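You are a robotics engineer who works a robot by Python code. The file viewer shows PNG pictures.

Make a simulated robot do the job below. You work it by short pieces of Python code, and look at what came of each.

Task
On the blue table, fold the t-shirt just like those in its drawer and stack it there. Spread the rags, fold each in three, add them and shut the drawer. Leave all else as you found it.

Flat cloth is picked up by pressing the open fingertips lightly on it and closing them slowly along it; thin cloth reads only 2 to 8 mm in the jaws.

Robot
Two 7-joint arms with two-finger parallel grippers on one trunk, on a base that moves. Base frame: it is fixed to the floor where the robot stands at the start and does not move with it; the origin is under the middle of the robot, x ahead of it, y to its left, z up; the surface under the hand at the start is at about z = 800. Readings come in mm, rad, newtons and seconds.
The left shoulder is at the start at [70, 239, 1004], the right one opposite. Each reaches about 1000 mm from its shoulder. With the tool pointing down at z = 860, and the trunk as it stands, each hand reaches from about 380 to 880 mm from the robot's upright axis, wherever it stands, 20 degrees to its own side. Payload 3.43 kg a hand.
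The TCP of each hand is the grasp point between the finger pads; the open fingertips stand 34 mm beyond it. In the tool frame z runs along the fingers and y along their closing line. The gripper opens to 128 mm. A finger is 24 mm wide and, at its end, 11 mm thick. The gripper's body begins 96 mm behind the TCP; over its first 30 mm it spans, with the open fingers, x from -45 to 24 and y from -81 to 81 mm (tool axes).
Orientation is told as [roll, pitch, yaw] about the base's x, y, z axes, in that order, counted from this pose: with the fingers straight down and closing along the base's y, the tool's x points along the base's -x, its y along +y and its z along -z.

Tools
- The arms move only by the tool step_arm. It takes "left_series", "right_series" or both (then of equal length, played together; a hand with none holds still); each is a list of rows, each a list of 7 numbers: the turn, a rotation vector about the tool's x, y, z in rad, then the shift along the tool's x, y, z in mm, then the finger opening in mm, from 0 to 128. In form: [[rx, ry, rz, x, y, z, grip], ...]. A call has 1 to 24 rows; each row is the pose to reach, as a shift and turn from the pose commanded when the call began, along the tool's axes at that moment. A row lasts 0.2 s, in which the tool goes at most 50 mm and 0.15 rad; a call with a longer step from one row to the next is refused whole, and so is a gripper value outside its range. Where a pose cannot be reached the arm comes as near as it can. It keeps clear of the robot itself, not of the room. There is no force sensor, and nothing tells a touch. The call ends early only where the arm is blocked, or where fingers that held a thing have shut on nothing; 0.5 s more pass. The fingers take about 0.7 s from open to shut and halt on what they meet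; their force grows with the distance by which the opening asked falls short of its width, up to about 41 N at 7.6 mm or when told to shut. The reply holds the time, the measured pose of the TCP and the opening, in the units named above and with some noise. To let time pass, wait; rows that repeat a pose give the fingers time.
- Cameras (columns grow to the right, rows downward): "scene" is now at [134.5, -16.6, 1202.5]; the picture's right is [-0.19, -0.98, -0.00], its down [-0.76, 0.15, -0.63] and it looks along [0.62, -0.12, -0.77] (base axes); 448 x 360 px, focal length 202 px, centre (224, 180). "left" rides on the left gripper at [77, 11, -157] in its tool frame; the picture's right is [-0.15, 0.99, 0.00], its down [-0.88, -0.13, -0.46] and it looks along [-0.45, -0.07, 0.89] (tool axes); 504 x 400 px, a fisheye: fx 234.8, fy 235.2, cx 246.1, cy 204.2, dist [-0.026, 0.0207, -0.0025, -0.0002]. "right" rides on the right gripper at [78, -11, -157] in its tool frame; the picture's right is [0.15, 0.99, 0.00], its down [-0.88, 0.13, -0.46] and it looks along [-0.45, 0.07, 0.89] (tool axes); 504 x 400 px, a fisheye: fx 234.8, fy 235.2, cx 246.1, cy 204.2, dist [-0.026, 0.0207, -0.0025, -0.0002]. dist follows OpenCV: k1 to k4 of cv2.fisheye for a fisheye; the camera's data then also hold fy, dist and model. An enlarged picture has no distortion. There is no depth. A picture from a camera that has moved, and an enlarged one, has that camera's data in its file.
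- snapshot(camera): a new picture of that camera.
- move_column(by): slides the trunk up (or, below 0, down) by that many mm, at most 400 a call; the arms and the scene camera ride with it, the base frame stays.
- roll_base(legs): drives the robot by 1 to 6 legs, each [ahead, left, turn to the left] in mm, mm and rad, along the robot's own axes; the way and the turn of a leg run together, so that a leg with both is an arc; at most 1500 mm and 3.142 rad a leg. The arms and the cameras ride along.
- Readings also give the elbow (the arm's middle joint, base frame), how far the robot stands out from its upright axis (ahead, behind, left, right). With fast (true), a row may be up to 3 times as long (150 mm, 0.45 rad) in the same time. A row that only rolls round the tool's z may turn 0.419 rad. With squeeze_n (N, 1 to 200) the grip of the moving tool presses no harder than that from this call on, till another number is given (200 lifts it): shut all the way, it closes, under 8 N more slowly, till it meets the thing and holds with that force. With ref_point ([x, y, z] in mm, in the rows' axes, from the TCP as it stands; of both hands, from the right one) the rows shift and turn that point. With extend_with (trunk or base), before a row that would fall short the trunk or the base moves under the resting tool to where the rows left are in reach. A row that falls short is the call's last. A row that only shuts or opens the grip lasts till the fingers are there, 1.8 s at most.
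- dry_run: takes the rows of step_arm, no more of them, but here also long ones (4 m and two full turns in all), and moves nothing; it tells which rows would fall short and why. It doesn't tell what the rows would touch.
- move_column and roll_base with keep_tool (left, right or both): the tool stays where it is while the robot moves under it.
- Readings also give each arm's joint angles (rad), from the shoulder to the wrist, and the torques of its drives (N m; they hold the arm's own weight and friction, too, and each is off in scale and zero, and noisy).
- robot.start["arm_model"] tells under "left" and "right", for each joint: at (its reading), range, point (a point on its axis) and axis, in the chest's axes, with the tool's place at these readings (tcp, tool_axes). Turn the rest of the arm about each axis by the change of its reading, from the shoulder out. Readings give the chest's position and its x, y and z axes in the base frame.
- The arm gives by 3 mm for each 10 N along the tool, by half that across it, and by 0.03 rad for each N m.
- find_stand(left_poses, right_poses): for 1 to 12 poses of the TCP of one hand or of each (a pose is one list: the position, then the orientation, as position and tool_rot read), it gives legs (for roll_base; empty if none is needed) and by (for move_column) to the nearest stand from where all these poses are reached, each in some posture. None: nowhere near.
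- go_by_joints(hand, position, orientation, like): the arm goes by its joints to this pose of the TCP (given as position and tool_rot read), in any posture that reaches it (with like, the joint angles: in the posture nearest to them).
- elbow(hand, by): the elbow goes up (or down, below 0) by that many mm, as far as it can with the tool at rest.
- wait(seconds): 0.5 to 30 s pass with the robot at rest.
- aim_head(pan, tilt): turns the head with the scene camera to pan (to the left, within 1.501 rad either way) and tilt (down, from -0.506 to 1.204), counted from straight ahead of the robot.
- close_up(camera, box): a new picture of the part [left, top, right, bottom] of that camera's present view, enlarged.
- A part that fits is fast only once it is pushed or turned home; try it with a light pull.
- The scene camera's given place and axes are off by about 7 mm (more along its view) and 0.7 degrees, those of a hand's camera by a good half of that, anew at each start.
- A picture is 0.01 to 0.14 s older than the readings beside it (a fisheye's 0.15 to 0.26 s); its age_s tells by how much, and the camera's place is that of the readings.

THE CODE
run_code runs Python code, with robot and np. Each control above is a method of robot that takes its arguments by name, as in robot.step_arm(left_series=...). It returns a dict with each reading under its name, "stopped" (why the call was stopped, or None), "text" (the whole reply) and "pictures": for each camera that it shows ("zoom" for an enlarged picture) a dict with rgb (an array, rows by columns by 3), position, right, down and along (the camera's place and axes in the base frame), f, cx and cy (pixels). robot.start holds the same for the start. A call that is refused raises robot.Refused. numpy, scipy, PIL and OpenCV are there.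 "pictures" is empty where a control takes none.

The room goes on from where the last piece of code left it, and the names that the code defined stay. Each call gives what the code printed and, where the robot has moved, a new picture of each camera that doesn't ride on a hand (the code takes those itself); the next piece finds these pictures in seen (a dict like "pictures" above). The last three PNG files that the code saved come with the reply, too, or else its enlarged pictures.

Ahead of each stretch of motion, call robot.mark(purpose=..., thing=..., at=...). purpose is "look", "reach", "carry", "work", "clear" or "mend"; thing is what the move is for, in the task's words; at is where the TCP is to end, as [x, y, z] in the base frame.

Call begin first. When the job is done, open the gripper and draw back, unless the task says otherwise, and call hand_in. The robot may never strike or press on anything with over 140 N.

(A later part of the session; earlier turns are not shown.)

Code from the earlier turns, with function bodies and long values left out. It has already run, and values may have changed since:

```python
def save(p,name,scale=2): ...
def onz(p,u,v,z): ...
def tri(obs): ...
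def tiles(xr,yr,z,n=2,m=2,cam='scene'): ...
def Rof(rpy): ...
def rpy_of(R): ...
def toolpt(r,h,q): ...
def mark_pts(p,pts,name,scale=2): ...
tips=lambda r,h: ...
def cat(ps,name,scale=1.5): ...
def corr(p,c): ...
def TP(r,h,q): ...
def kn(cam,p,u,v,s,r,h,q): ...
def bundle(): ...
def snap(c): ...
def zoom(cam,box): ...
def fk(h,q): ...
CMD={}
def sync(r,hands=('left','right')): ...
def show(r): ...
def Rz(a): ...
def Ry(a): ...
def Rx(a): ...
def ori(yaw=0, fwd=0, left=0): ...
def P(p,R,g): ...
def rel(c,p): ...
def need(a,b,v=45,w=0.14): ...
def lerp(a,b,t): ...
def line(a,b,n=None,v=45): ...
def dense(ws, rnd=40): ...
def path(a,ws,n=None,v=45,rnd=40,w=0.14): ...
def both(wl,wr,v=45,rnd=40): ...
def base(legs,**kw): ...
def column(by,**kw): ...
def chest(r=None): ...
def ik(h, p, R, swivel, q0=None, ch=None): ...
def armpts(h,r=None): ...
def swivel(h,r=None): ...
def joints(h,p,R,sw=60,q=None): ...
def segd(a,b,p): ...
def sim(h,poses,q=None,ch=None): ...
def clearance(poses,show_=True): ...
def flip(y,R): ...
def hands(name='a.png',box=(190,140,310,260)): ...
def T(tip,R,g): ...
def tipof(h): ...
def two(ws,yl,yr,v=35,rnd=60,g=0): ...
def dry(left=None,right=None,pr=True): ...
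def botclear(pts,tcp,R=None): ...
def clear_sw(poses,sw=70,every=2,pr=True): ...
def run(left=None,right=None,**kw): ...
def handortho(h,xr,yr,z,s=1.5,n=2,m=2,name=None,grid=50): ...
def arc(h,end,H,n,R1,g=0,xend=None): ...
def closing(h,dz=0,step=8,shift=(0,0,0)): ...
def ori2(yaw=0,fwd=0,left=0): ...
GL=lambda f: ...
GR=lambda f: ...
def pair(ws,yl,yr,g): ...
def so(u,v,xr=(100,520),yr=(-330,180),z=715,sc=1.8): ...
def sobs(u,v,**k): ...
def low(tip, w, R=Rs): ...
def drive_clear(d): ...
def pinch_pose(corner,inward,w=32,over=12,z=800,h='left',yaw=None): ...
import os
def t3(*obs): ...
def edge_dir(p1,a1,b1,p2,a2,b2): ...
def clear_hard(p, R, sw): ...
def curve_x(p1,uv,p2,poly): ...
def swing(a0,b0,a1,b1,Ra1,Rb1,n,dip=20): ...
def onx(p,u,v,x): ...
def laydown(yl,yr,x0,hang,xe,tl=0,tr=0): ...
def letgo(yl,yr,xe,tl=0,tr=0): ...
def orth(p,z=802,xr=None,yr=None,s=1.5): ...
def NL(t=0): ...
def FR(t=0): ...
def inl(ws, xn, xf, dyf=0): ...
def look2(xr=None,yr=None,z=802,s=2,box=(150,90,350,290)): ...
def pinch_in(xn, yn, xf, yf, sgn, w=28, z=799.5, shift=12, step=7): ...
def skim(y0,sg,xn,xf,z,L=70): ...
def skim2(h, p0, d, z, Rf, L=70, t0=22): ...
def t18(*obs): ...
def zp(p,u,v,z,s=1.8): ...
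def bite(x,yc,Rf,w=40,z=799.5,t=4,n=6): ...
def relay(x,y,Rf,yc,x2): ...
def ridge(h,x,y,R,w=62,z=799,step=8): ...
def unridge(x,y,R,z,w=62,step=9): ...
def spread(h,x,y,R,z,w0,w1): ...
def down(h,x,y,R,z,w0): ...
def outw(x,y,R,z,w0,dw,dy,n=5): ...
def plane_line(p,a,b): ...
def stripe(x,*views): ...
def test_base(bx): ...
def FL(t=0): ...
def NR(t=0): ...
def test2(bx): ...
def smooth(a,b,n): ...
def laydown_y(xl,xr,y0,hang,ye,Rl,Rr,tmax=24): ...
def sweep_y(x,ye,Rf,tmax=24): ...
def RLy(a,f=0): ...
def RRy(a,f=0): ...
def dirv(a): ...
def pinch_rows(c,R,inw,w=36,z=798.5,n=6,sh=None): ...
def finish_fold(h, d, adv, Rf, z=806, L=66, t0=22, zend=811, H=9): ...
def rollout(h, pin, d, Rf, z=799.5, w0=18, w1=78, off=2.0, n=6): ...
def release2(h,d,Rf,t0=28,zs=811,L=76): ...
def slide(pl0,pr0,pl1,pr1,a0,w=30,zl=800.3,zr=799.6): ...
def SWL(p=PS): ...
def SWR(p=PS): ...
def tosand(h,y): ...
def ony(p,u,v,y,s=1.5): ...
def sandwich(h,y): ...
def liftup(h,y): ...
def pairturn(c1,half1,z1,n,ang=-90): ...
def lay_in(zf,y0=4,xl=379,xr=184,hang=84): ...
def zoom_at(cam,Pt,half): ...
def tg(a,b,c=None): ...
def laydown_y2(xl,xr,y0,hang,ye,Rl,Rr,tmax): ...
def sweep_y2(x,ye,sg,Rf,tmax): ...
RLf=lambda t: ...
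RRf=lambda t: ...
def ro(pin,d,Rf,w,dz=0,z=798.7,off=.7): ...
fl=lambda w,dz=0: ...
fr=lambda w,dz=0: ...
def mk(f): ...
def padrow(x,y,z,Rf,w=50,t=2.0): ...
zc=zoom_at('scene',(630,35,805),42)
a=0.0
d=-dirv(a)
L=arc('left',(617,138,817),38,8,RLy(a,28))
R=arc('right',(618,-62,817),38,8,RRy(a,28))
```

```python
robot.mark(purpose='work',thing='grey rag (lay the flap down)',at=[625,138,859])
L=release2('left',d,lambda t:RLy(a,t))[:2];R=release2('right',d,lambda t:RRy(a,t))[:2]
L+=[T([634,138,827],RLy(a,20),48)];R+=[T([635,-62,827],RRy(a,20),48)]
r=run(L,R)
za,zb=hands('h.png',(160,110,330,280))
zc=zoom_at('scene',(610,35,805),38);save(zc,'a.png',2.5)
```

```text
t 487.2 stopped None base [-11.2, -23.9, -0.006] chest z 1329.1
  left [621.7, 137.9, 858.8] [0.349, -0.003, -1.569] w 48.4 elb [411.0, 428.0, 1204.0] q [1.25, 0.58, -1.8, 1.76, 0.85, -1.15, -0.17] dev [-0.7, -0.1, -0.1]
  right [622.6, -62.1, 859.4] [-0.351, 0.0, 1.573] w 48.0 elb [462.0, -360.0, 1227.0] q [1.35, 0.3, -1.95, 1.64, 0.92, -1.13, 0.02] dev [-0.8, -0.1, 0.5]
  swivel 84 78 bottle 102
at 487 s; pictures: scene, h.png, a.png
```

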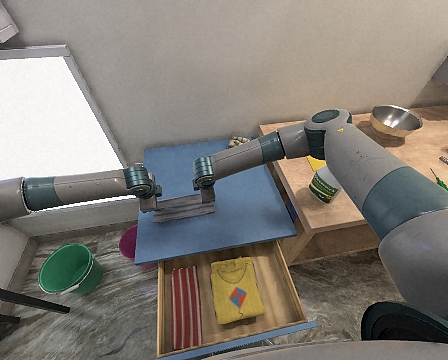

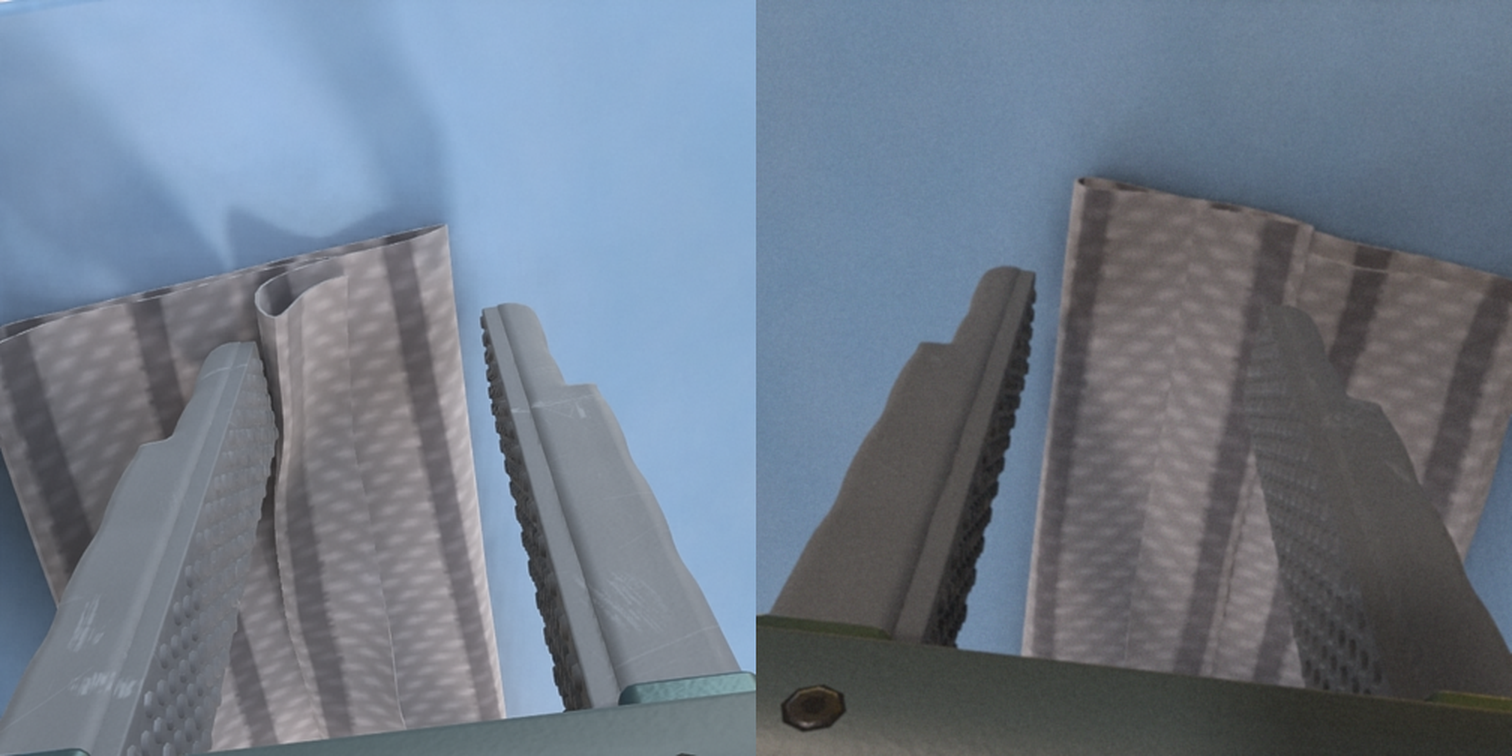

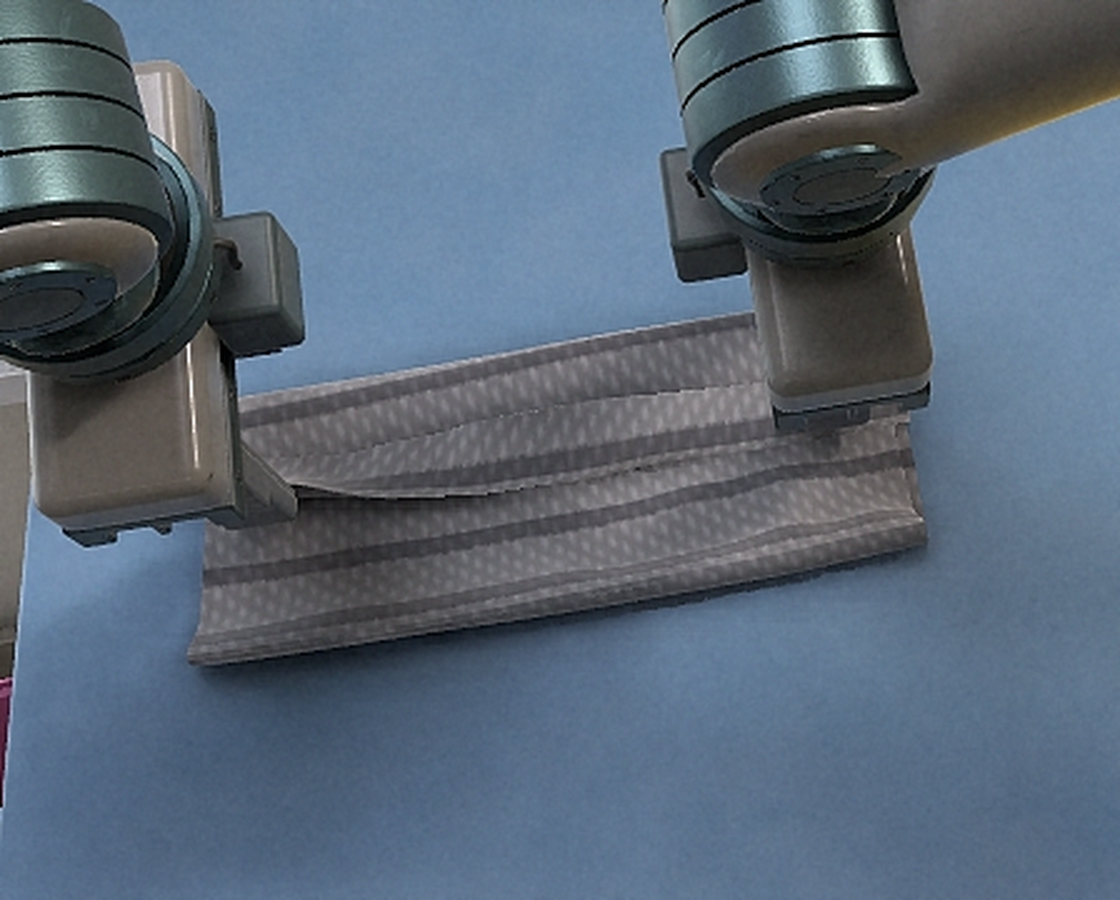

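```python
za=zoom_at('left',(632,150,810),36);zb=zoom_at('right',(632,-72,810),36);cat([za,zb],'h.png',1.8)
print(CMD['left'][0],tipof('left'))
```

```text
[622.37131513 138.         858.94954911] [634. 138. 827.]
at 487 s; pictures: h.png
```

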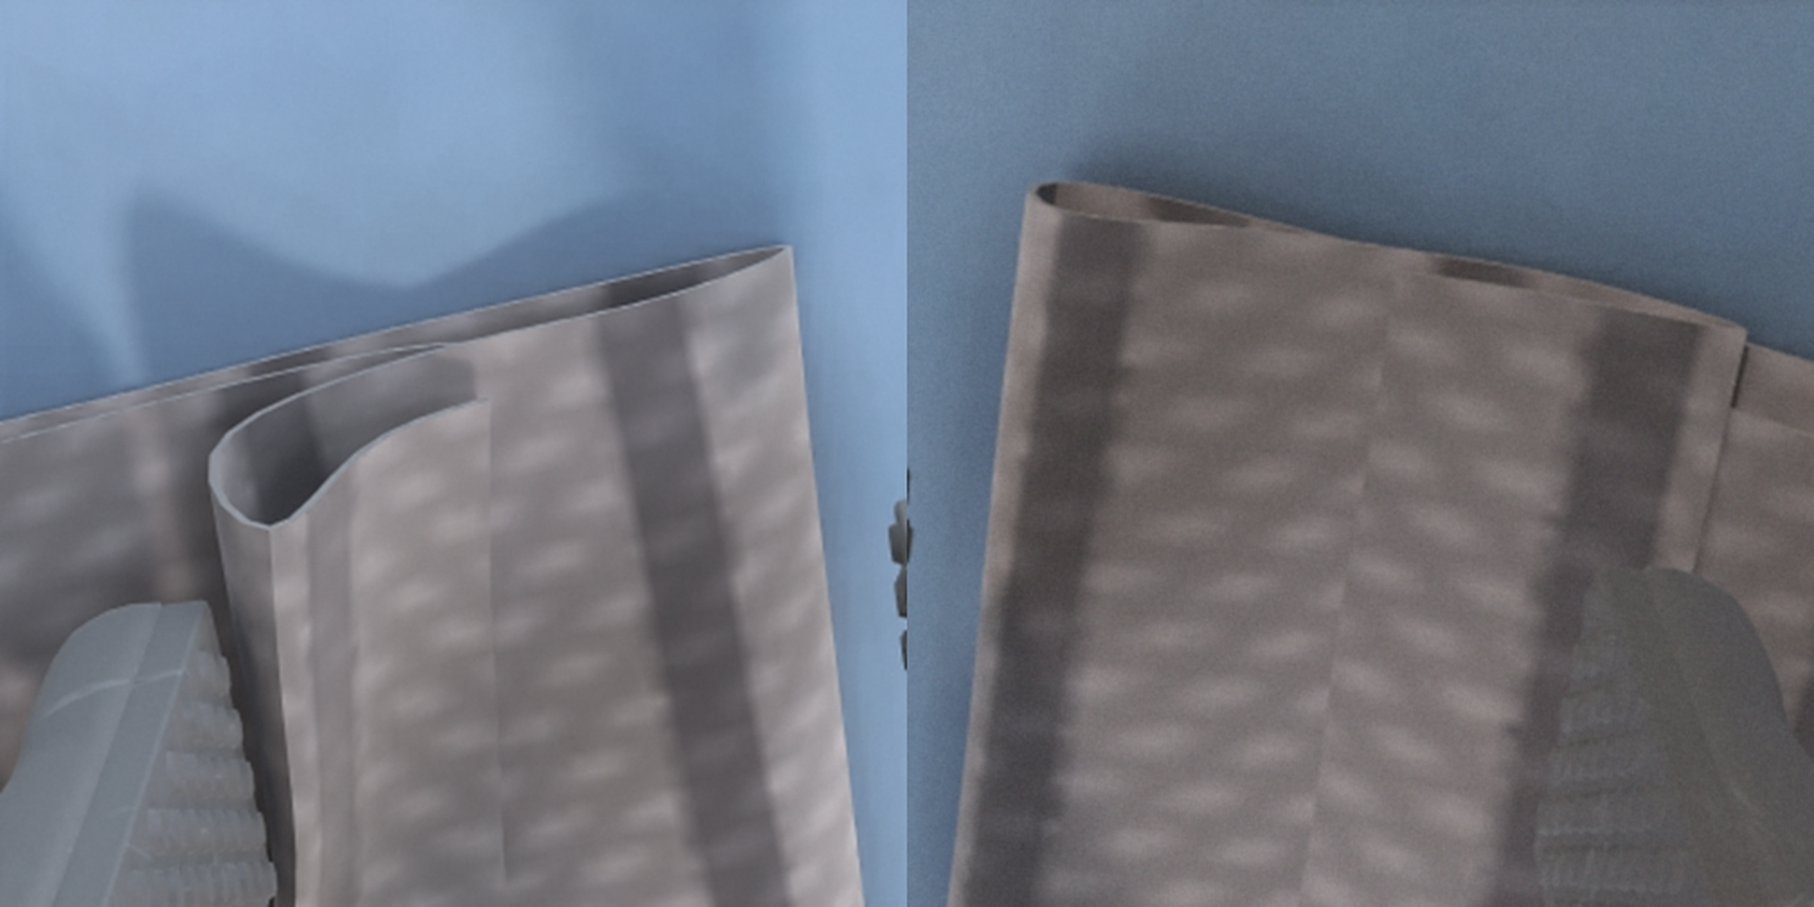

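```python
for nm,p,pts in(('L',za,[(488,400,811),(503,880,809),(272,525,824),(212,470,816),(790,247,804),(860,890,804)]),('R',zb,[(1390-907,270,807),(1305-907,890,806),(1745-907,330,805),(1695-907,570,805),(1030-907,195,806),(950-907,890,806)])):
    print(nm,[onz(p,u/1.8,v/1.8,z).round(1).tolist() for u,v,z in pts])
print([onz(zc,u/2.5,v/2.5,806).round(1).tolist() for u,v in [(320,460),(440,425),(560,405),(740,385),(560,485),(700,455)]])
```

```text
L [[634.6, 156.1, 811.0], [629.5, 115.6, 809.0], [614.3, 155.4, 824.0], [612.3, 157.7, 816.0], [662.9, 159.8, 804.0], [662.3, 101.8, 804.0]]
R [[632.9, -87.2, 807.0], [631.1, -34.9, 806.0], [606.3, -88.4, 805.0], [605.8, -69.9, 805.0], [662.7, -86.1, 806.0], [662.6, -25.0, 806.0]]
[[626.9, 121.4, 806.0], [633.7, 78.9, 806.0], [634.0, 35.9, 806.0], [630.2, -29.1, 806.0], [600.1, 38.2, 806.0], [603.0, -11.6, 806.0]]
at 487 s; pictures: none, as the robot has not moved
```

```python
def padT(x,y,z,w,t,Rf,d):
    # pose with the trailing pad's lower edge at (x,y,z); t>0: tips trailing, t<0: tips leading
    R=Rf(t);yv=R[:,1]*np.sign(R[:,1]@d);return T(np.array([x,y,z])+yv*w/2,R,w)
fL=lambda t:RLy(0,t);fR=lambda t:RRy(0,t)
Lp=[(648,140,822,39,12),(643,141,810,34,4),(640,142,804.8,32,-2),(632,142,804.4,35,-3),(624,142,805.2,40,-6),(616,142,809,44,-8),(607,142,815,44,-8),(597,142,818,44,-6),(584,142,818.5,44,-4),(570,142,820,44,-2)]
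Rp=[(650,-63,822,45,12),(644,-64,810,42,4),(640,-65,803.4,40,-2),(632,-65,803.1,40,-3),(624,-65,803.8,42,-6),(616,-65,808,44,-8),(607,-65,814,44,-8),(597,-65,817,44,-6),(584,-65,817.5,44,-4),(570,-65,819,44,-2)]
robot.mark(purpose='work',thing='grey rag (push the edge of the flap over)',at=[548,142,855])
L=[padT(*p,fL,d) for p in Lp];R=[padT(*p,fR,d) for p in Rp]
r=run(L[:6],R[:6])
za,zb=hands('h.png',(160,110,330,280))
zc=zoom_at('scene',(610,35,805),38);save(zc,'a.png',2.5)
```

```text
t 489.3 stopped None base [-11.2, -23.9, -0.006] chest z 1328.6
  left [598.4, 142.6, 845.8] [-0.134, -0.002, -1.569] w 44.3 elb [432.0, 391.0, 1208.0] q [1.27, 0.49, -1.76, 1.43, 1.46, -1.28, -0.59] dev [-0.5, 0.6, 0.1]
  right [598.7, -64.8, 845.1] [0.14, -0.003, 1.572] w 45.3 elb [465.0, -332.0, 1215.0] q [1.32, 0.24, -1.86, 1.3, 1.54, -1.24, -0.49] dev [-0.2, 0.2, 0.4]
  swivel 83 81 bottle 118
at 489 s; pictures: scene, h.png, a.png
```

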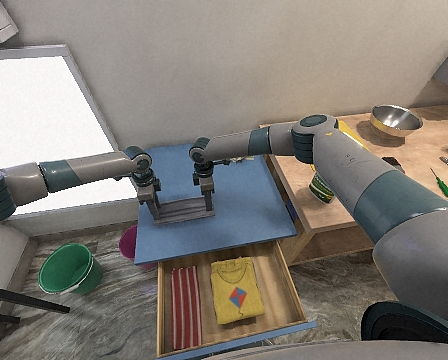

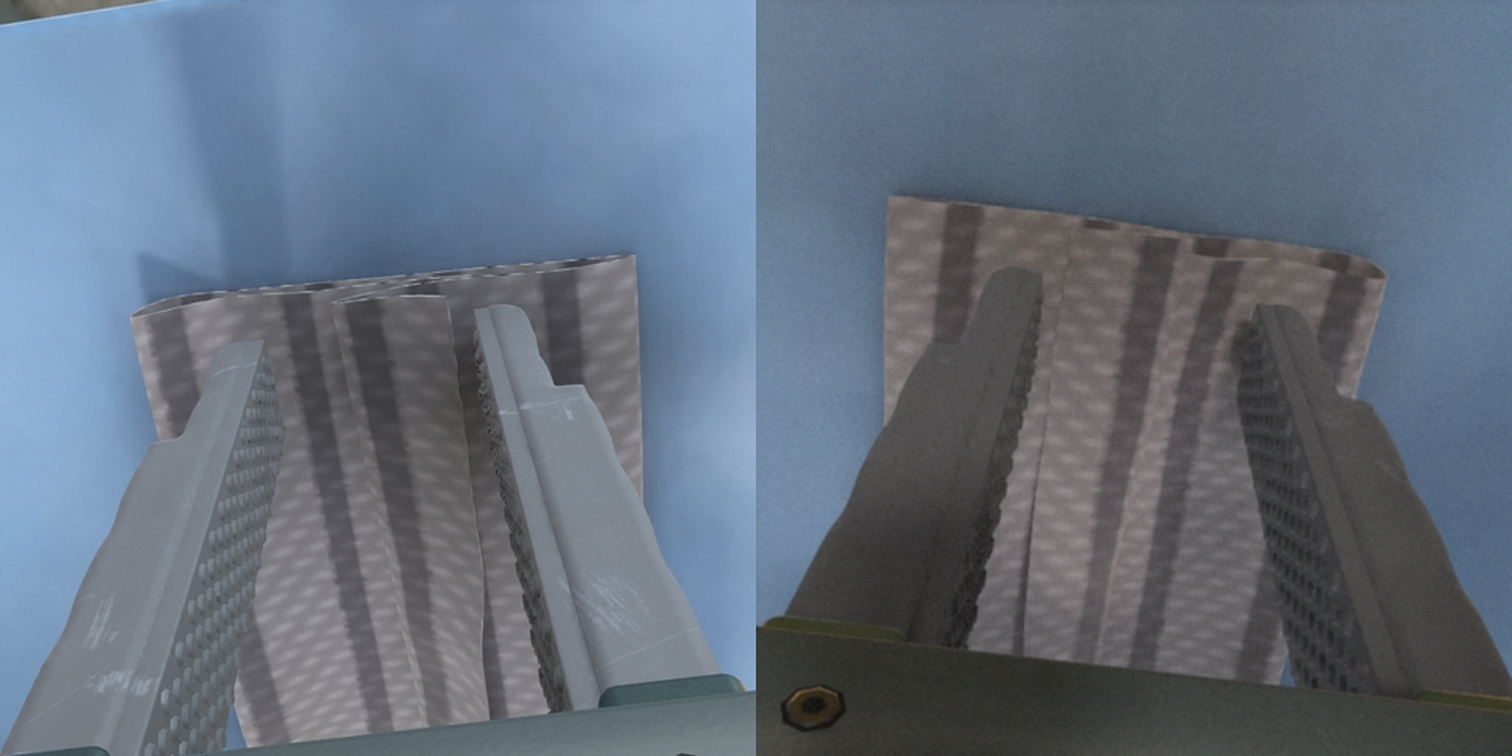

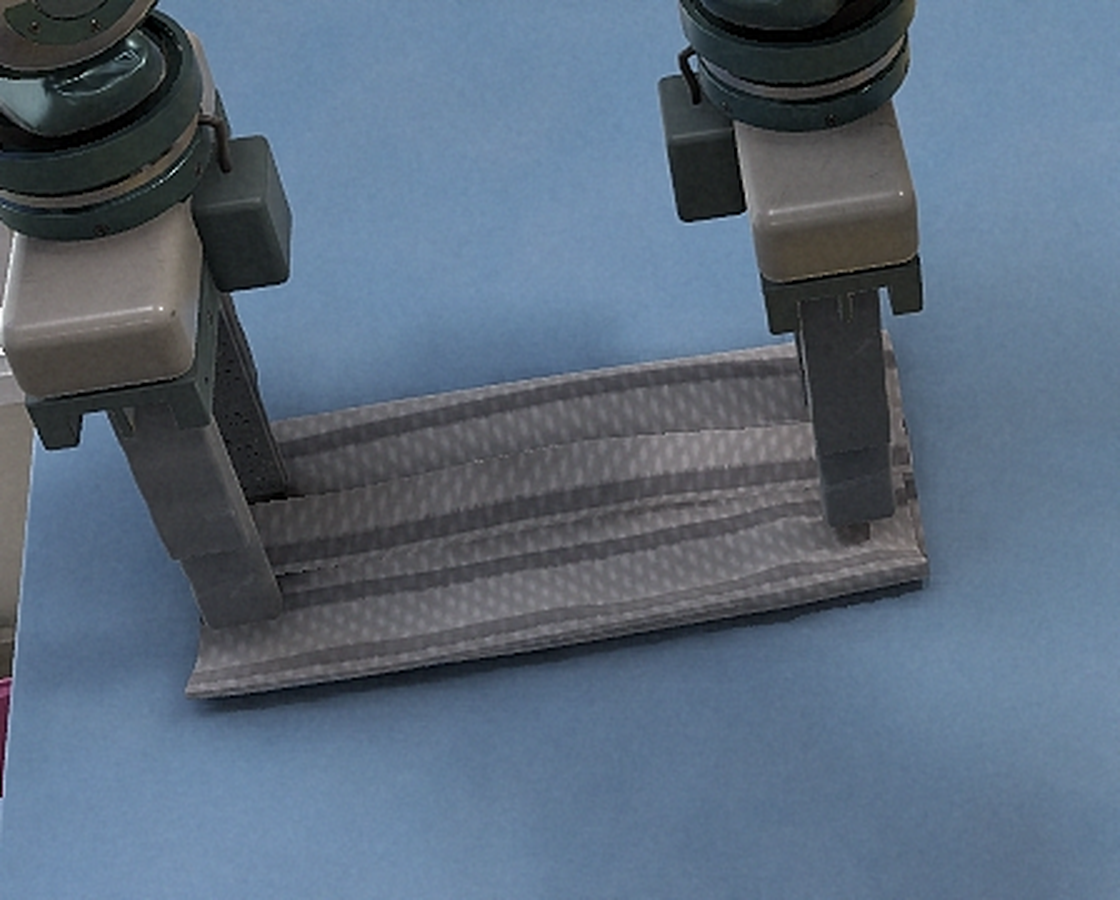

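```python
za=zoom_at('left',(612,150,806),26);zb=zoom_at('right',(612,-72,806),26);cat([za,zb],'h.png',1.8)
pl=snap('left');pr=snap('right');psn=snap('scene')
o=[orth(p,805,(510,690),(-110,180),2.2) for p in (pl,pr,psn)];os.remove('_o.png');cat(o,'o.png',1)
zc=zoom_at('scene',(605,100,805),20);zd=zoom_at('scene',(605,-30,805),20);cat([zc,zd],'a.png',2)
```

```text
at 489 s; pictures: h.png, o.png, a.png
```

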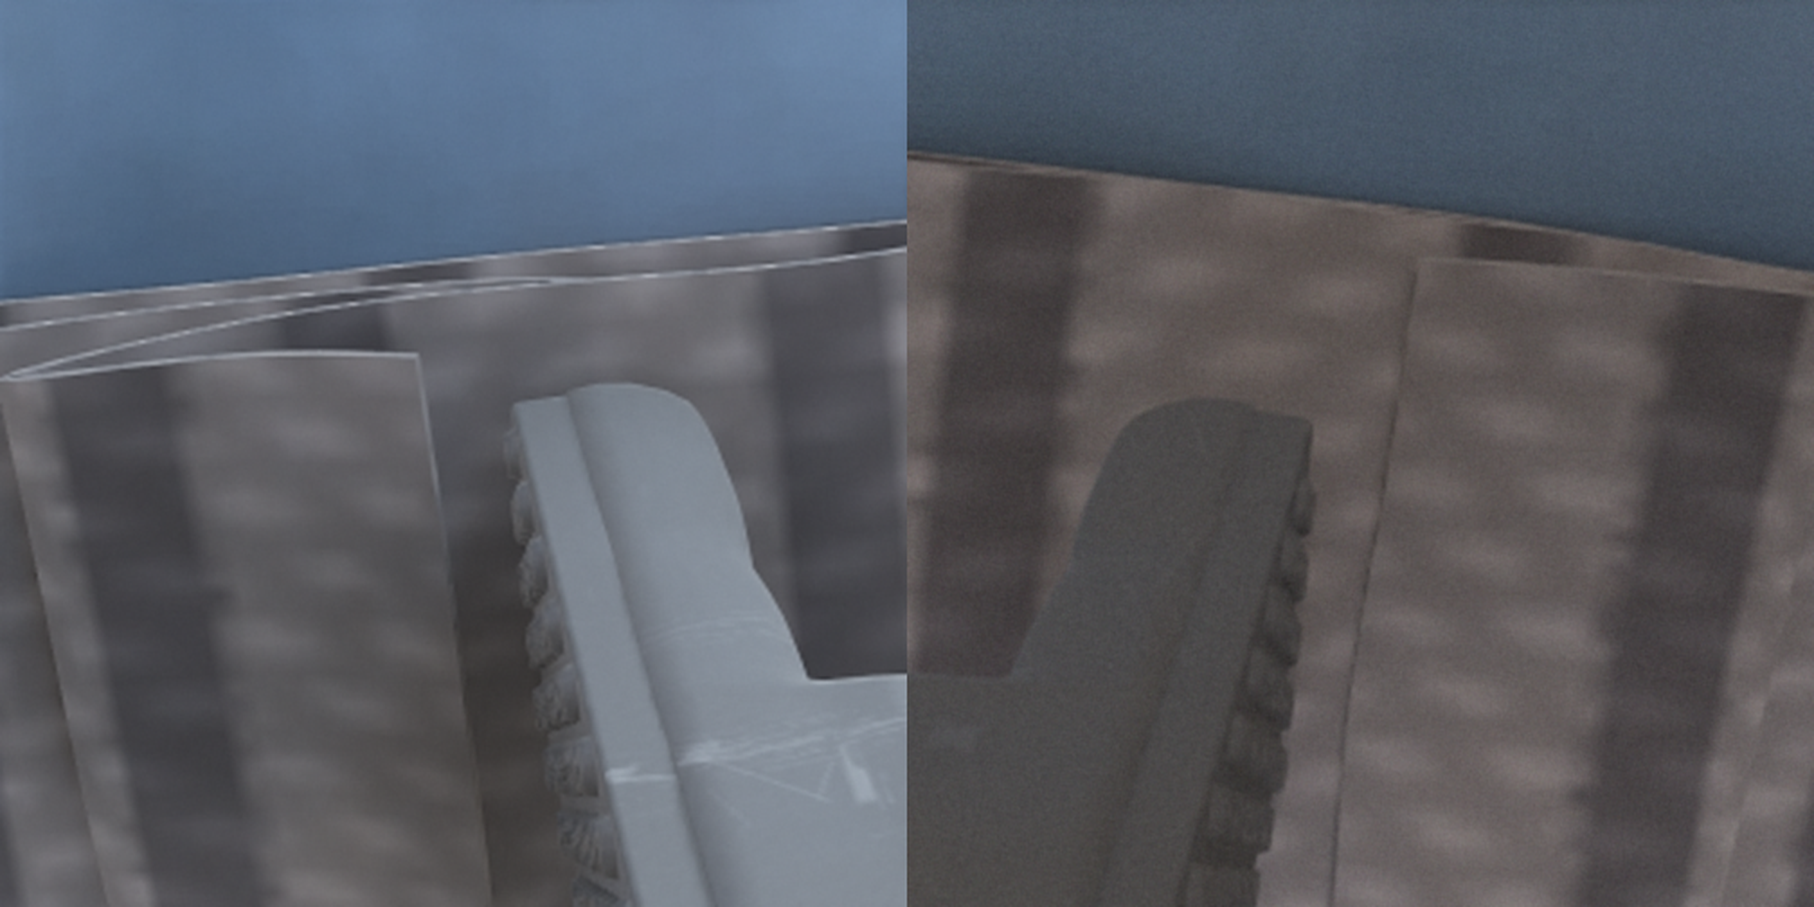

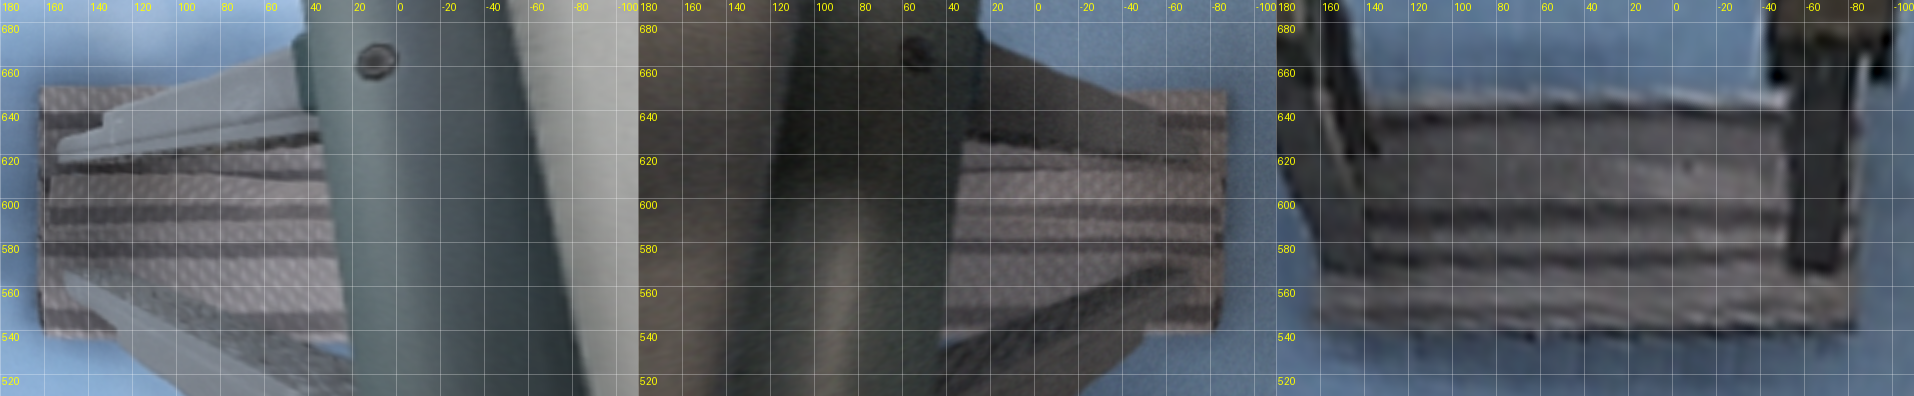

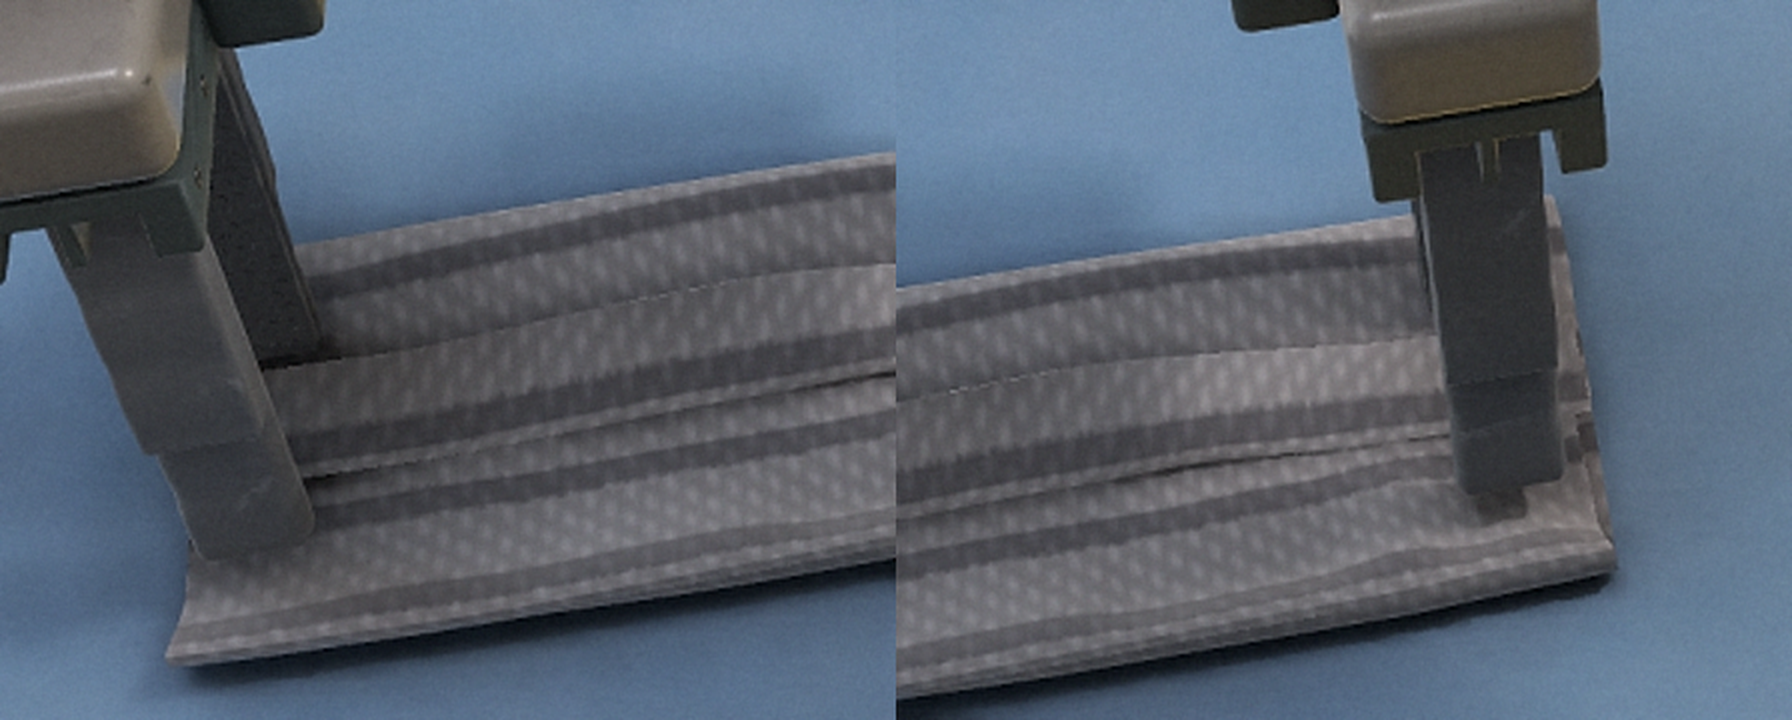

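```python
Lp=[(608,142,814.5,44,-8),(600,142,820,44,-8),(591,142,824,44,-7),(578,142,825,44,-6),(562,142,824,44,-4),(545,142,824,44,-2)]
Rp=[(608,-65,813,44,-8),(600,-65,818.5,44,-8),(591,-65,823,44,-7),(578,-65,824,44,-6),(562,-65,823,44,-4),(545,-65,823,44,-2)]
L=[padT(*p,fL,d) for p in Lp];R=[padT(*p,fR,d) for p in Rp]
r=run(L[:3],R[:3])
za,zb=hands('h.png',(160,110,330,280))
zc=zoom_at('scene',(600,35,805),38);save(zc,'a.png',2.5)
```

```text
t 490.5 stopped None base [-11.2, -23.9, -0.006] chest z 1328.6
  left [572.8, 142.2, 860.4] [-0.124, -0.004, -1.567] w 44.3 elb [426.0, 409.0, 1215.0] q [1.29, 0.54, -1.76, 1.57, 1.43, -1.29, -0.5] dev [-0.5, 0.2, -0.0]
  right [572.5, -65.6, 859.5] [0.12, 0.0, 1.573] w 45.3 elb [464.0, -350.0, 1225.0] q [1.34, 0.28, -1.86, 1.45, 1.5, -1.24, -0.37] dev [-0.8, -0.6, 0.1]
  swivel 84 81 bottle 108
at 491 s; pictures: scene, h.png, a.png
```

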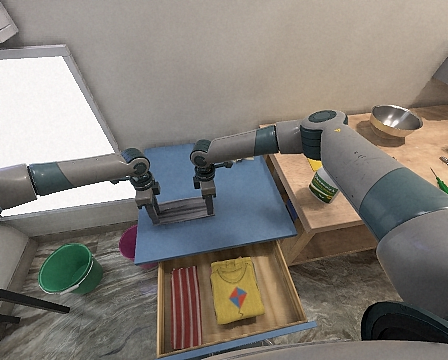

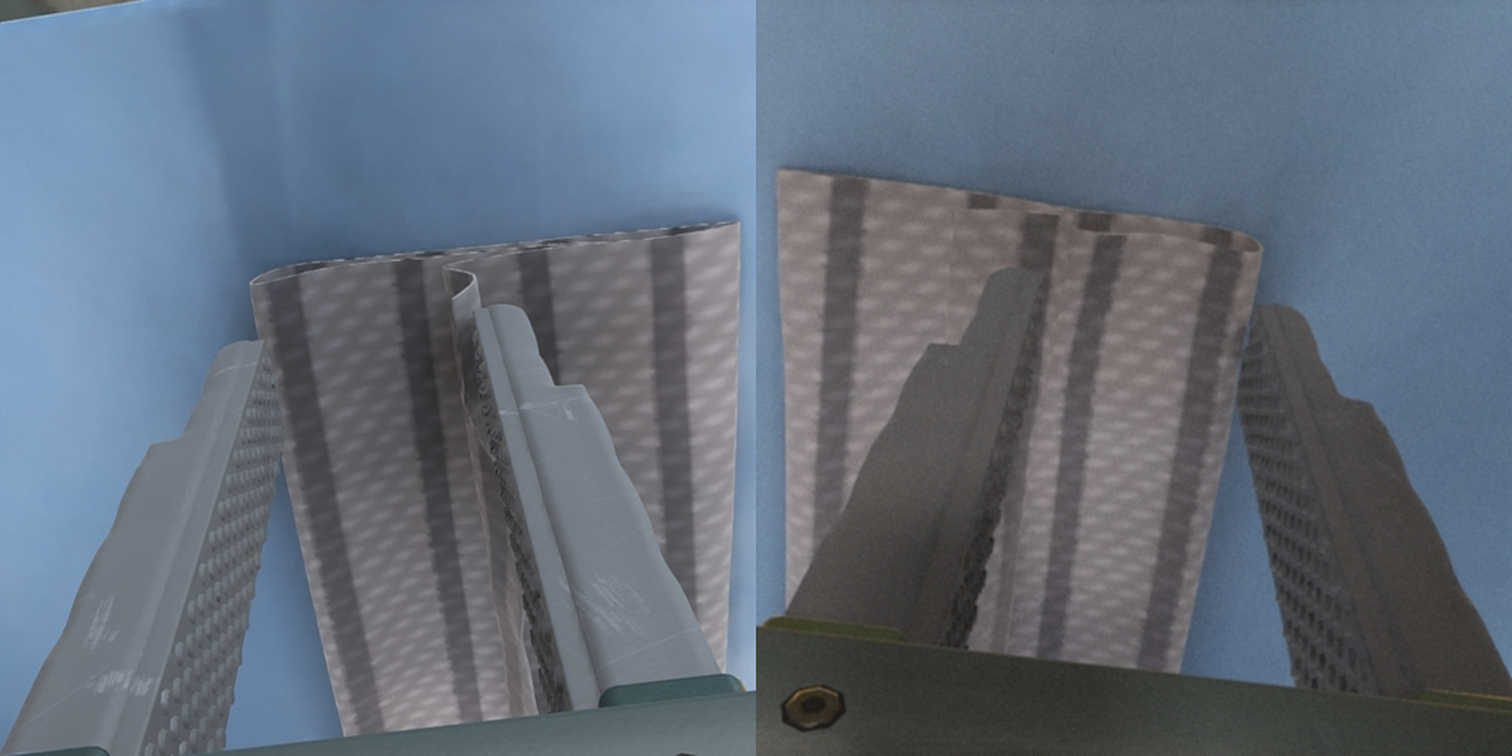

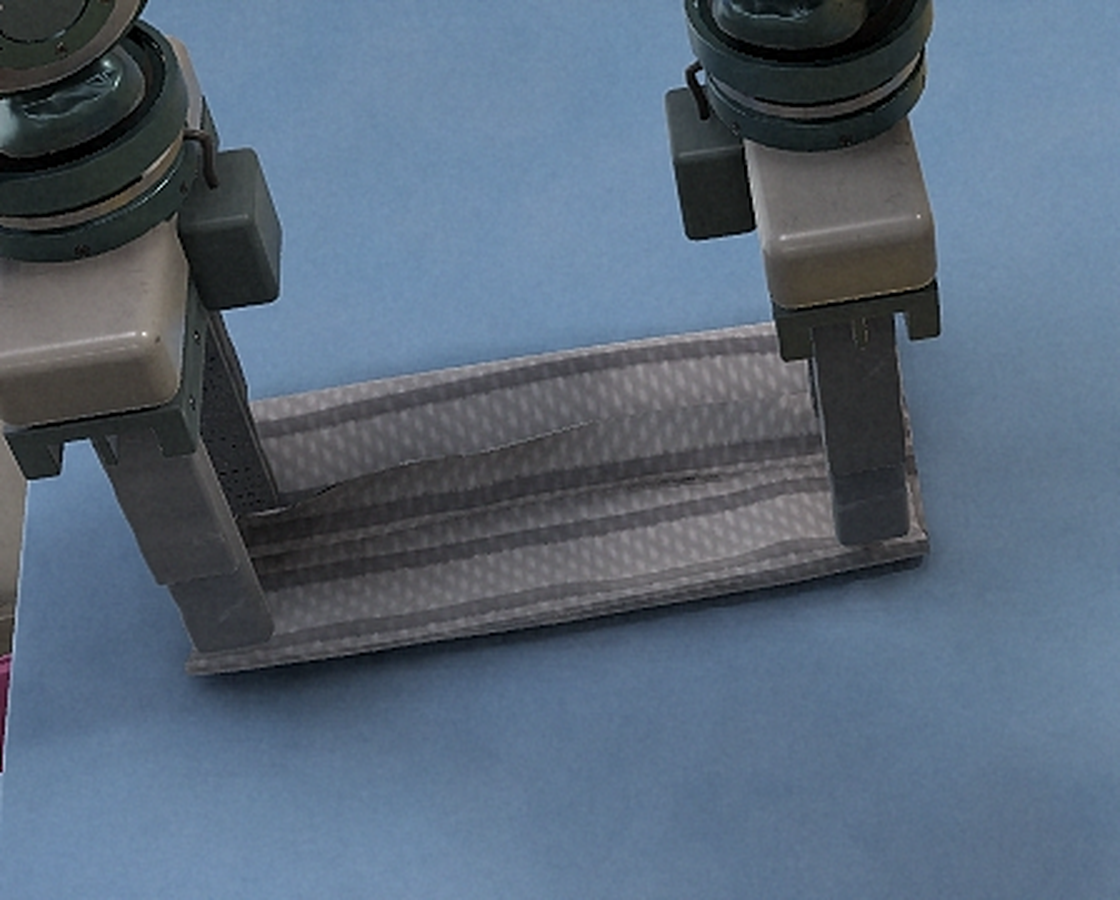

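```python
Lp=[(580,136,823,44,-6),(570,124,820,44,-5),(564,106,817,44,-4)]
r=run([padT(*p,fL,d) for p in Lp],None)
za,zb=hands('h.png',(160,110,330,280))
zc=zoom_at('scene',(600,35,805),38);save(zc,'a.png',2.5)
```

```text
t 491.9 stopped None base [-11.2, -23.9, -0.006] chest z 1329.2
  left [544.6, 106.0, 852.6] [-0.07, -0.002, -1.567] w 44.3 elb [430.0, 397.0, 1209.0] q [1.28, 0.5, -1.8, 1.68, 1.32, -1.26, -0.33] dev [0.2, 0.0, 0.1]
  right [572.6, -65.7, 859.3] [0.122, 0.0, 1.574] w 45.3 elb [464.0, -349.0, 1225.0] q [1.34, 0.28, -1.86, 1.45, 1.5, -1.24, -0.38] dev [-0.7, -0.7, -0.1]
  swivel 84 81 bottle 108
at 492 s; pictures: scene, h.png, a.png
```

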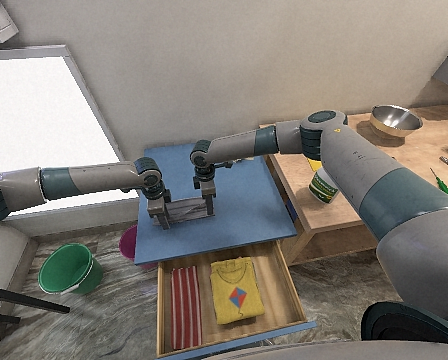

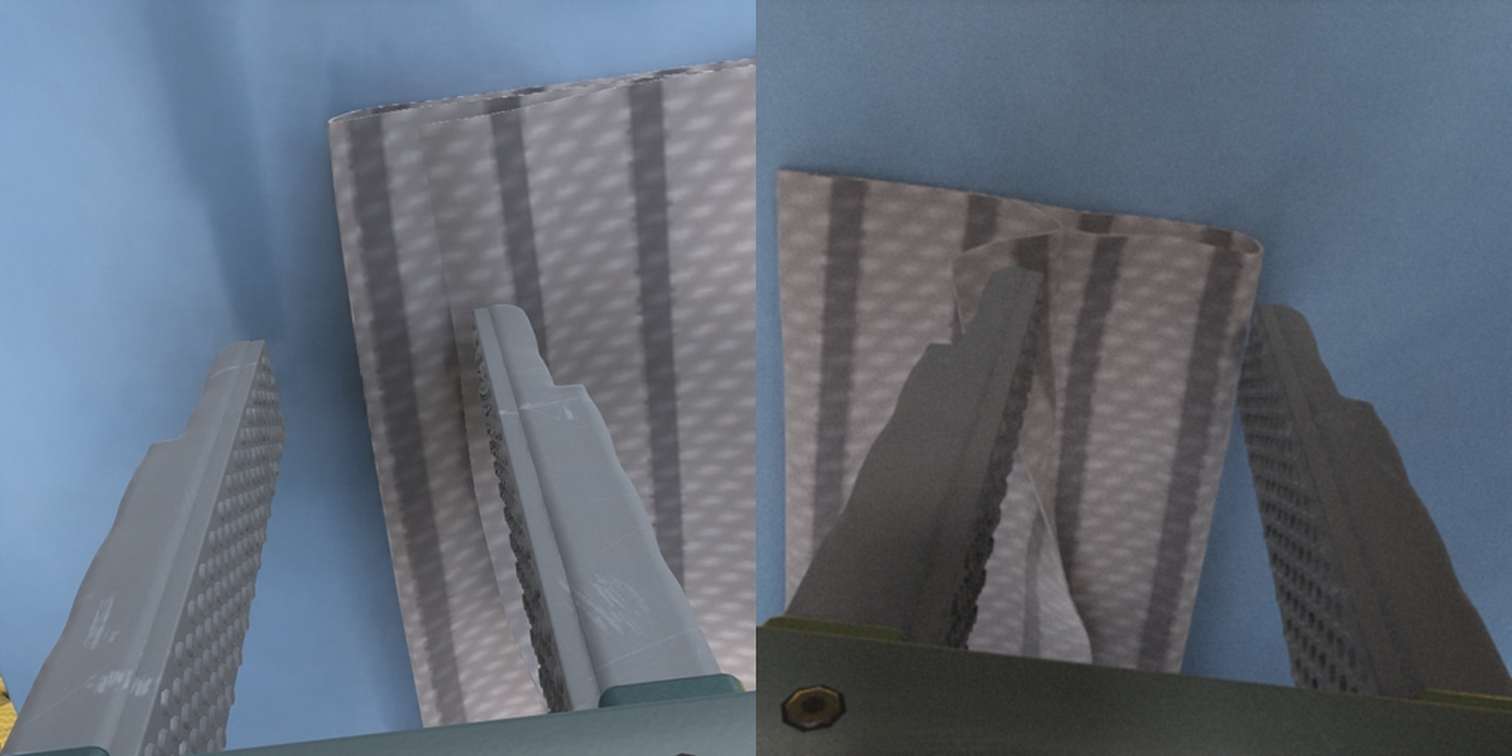

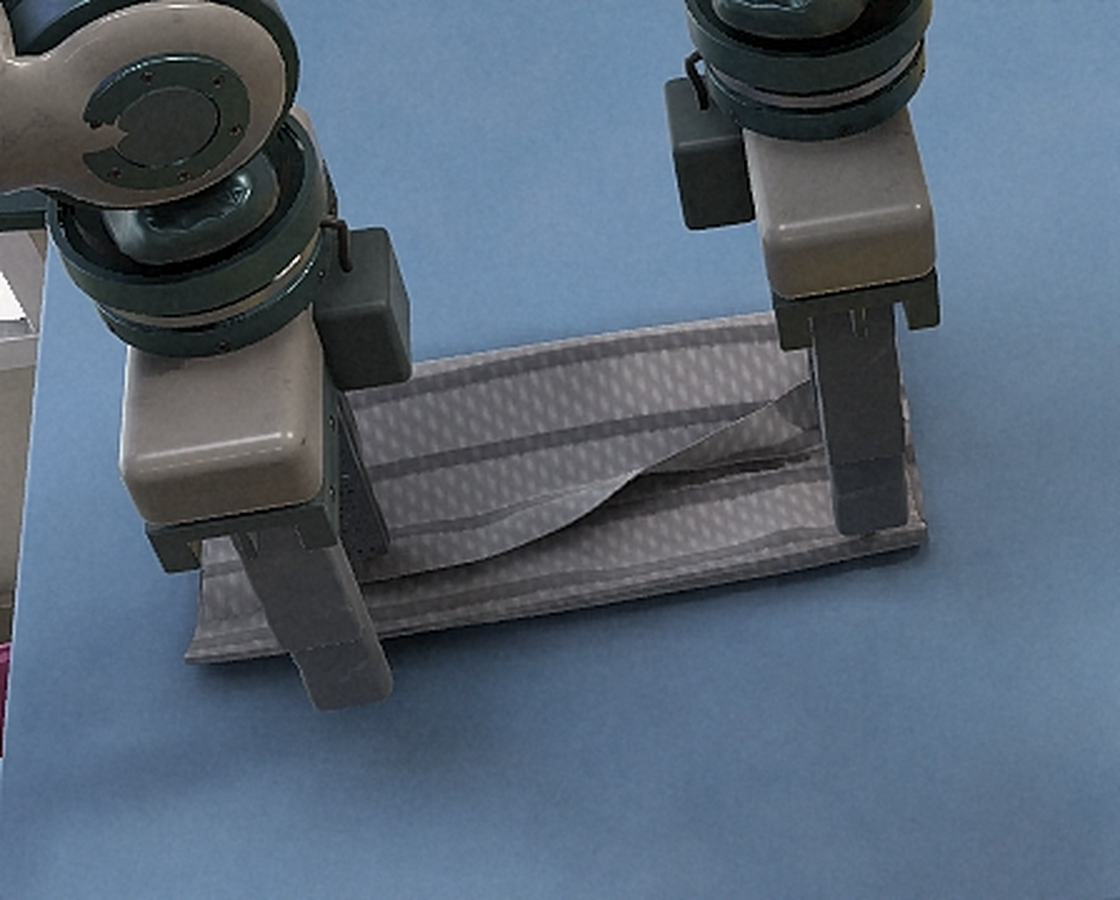

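```python
robot.mark(purpose='reach',thing='folded grey rag (to slide it to the table edge)',at=[604,136,868])
L=[T([556,112,826],RLy(0,-3),42),T([578,123,833],RLy(0,-2),40),T([596,132,834],RLy(0,-1),38),T([604,136,834],RLy(0),36)]
R=[T([570,-64,842],RRy(0,-6),44),T([576,-62,850],RRy(0,-4),42),T([588,-60,850],RRy(0,-2),38),T([600,-59,848],RRy(0),36)]
r=run(L,R)
za,zb=look2((500,700),(-120,200),805,2,box=(130,90,360,300))
zc=zoom_at('scene',(600,35,805),38);save(zc,'a.png',2.5)
```

```text
t 493.4 stopped None base [-11.2, -23.9, -0.006] chest z 1328.4
  left [603.6, 136.7, 868.5] [0.004, -0.004, -1.567] w 36.3 elb [429.0, 407.0, 1222.0] q [1.31, 0.53, -1.77, 1.58, 1.32, -1.24, -0.45] dev [-0.4, 0.7, 0.5]
  right [599.7, -58.8, 882.0] [0.003, 0.002, 1.574] w 37.8 elb [469.0, -347.0, 1245.0] q [1.39, 0.28, -1.88, 1.48, 1.42, -1.21, -0.31] dev [-0.3, 0.2, 0.0]
  swivel 83 79 bottle 119
at 493 s; pictures: scene, h.png, o.png, a.png
```

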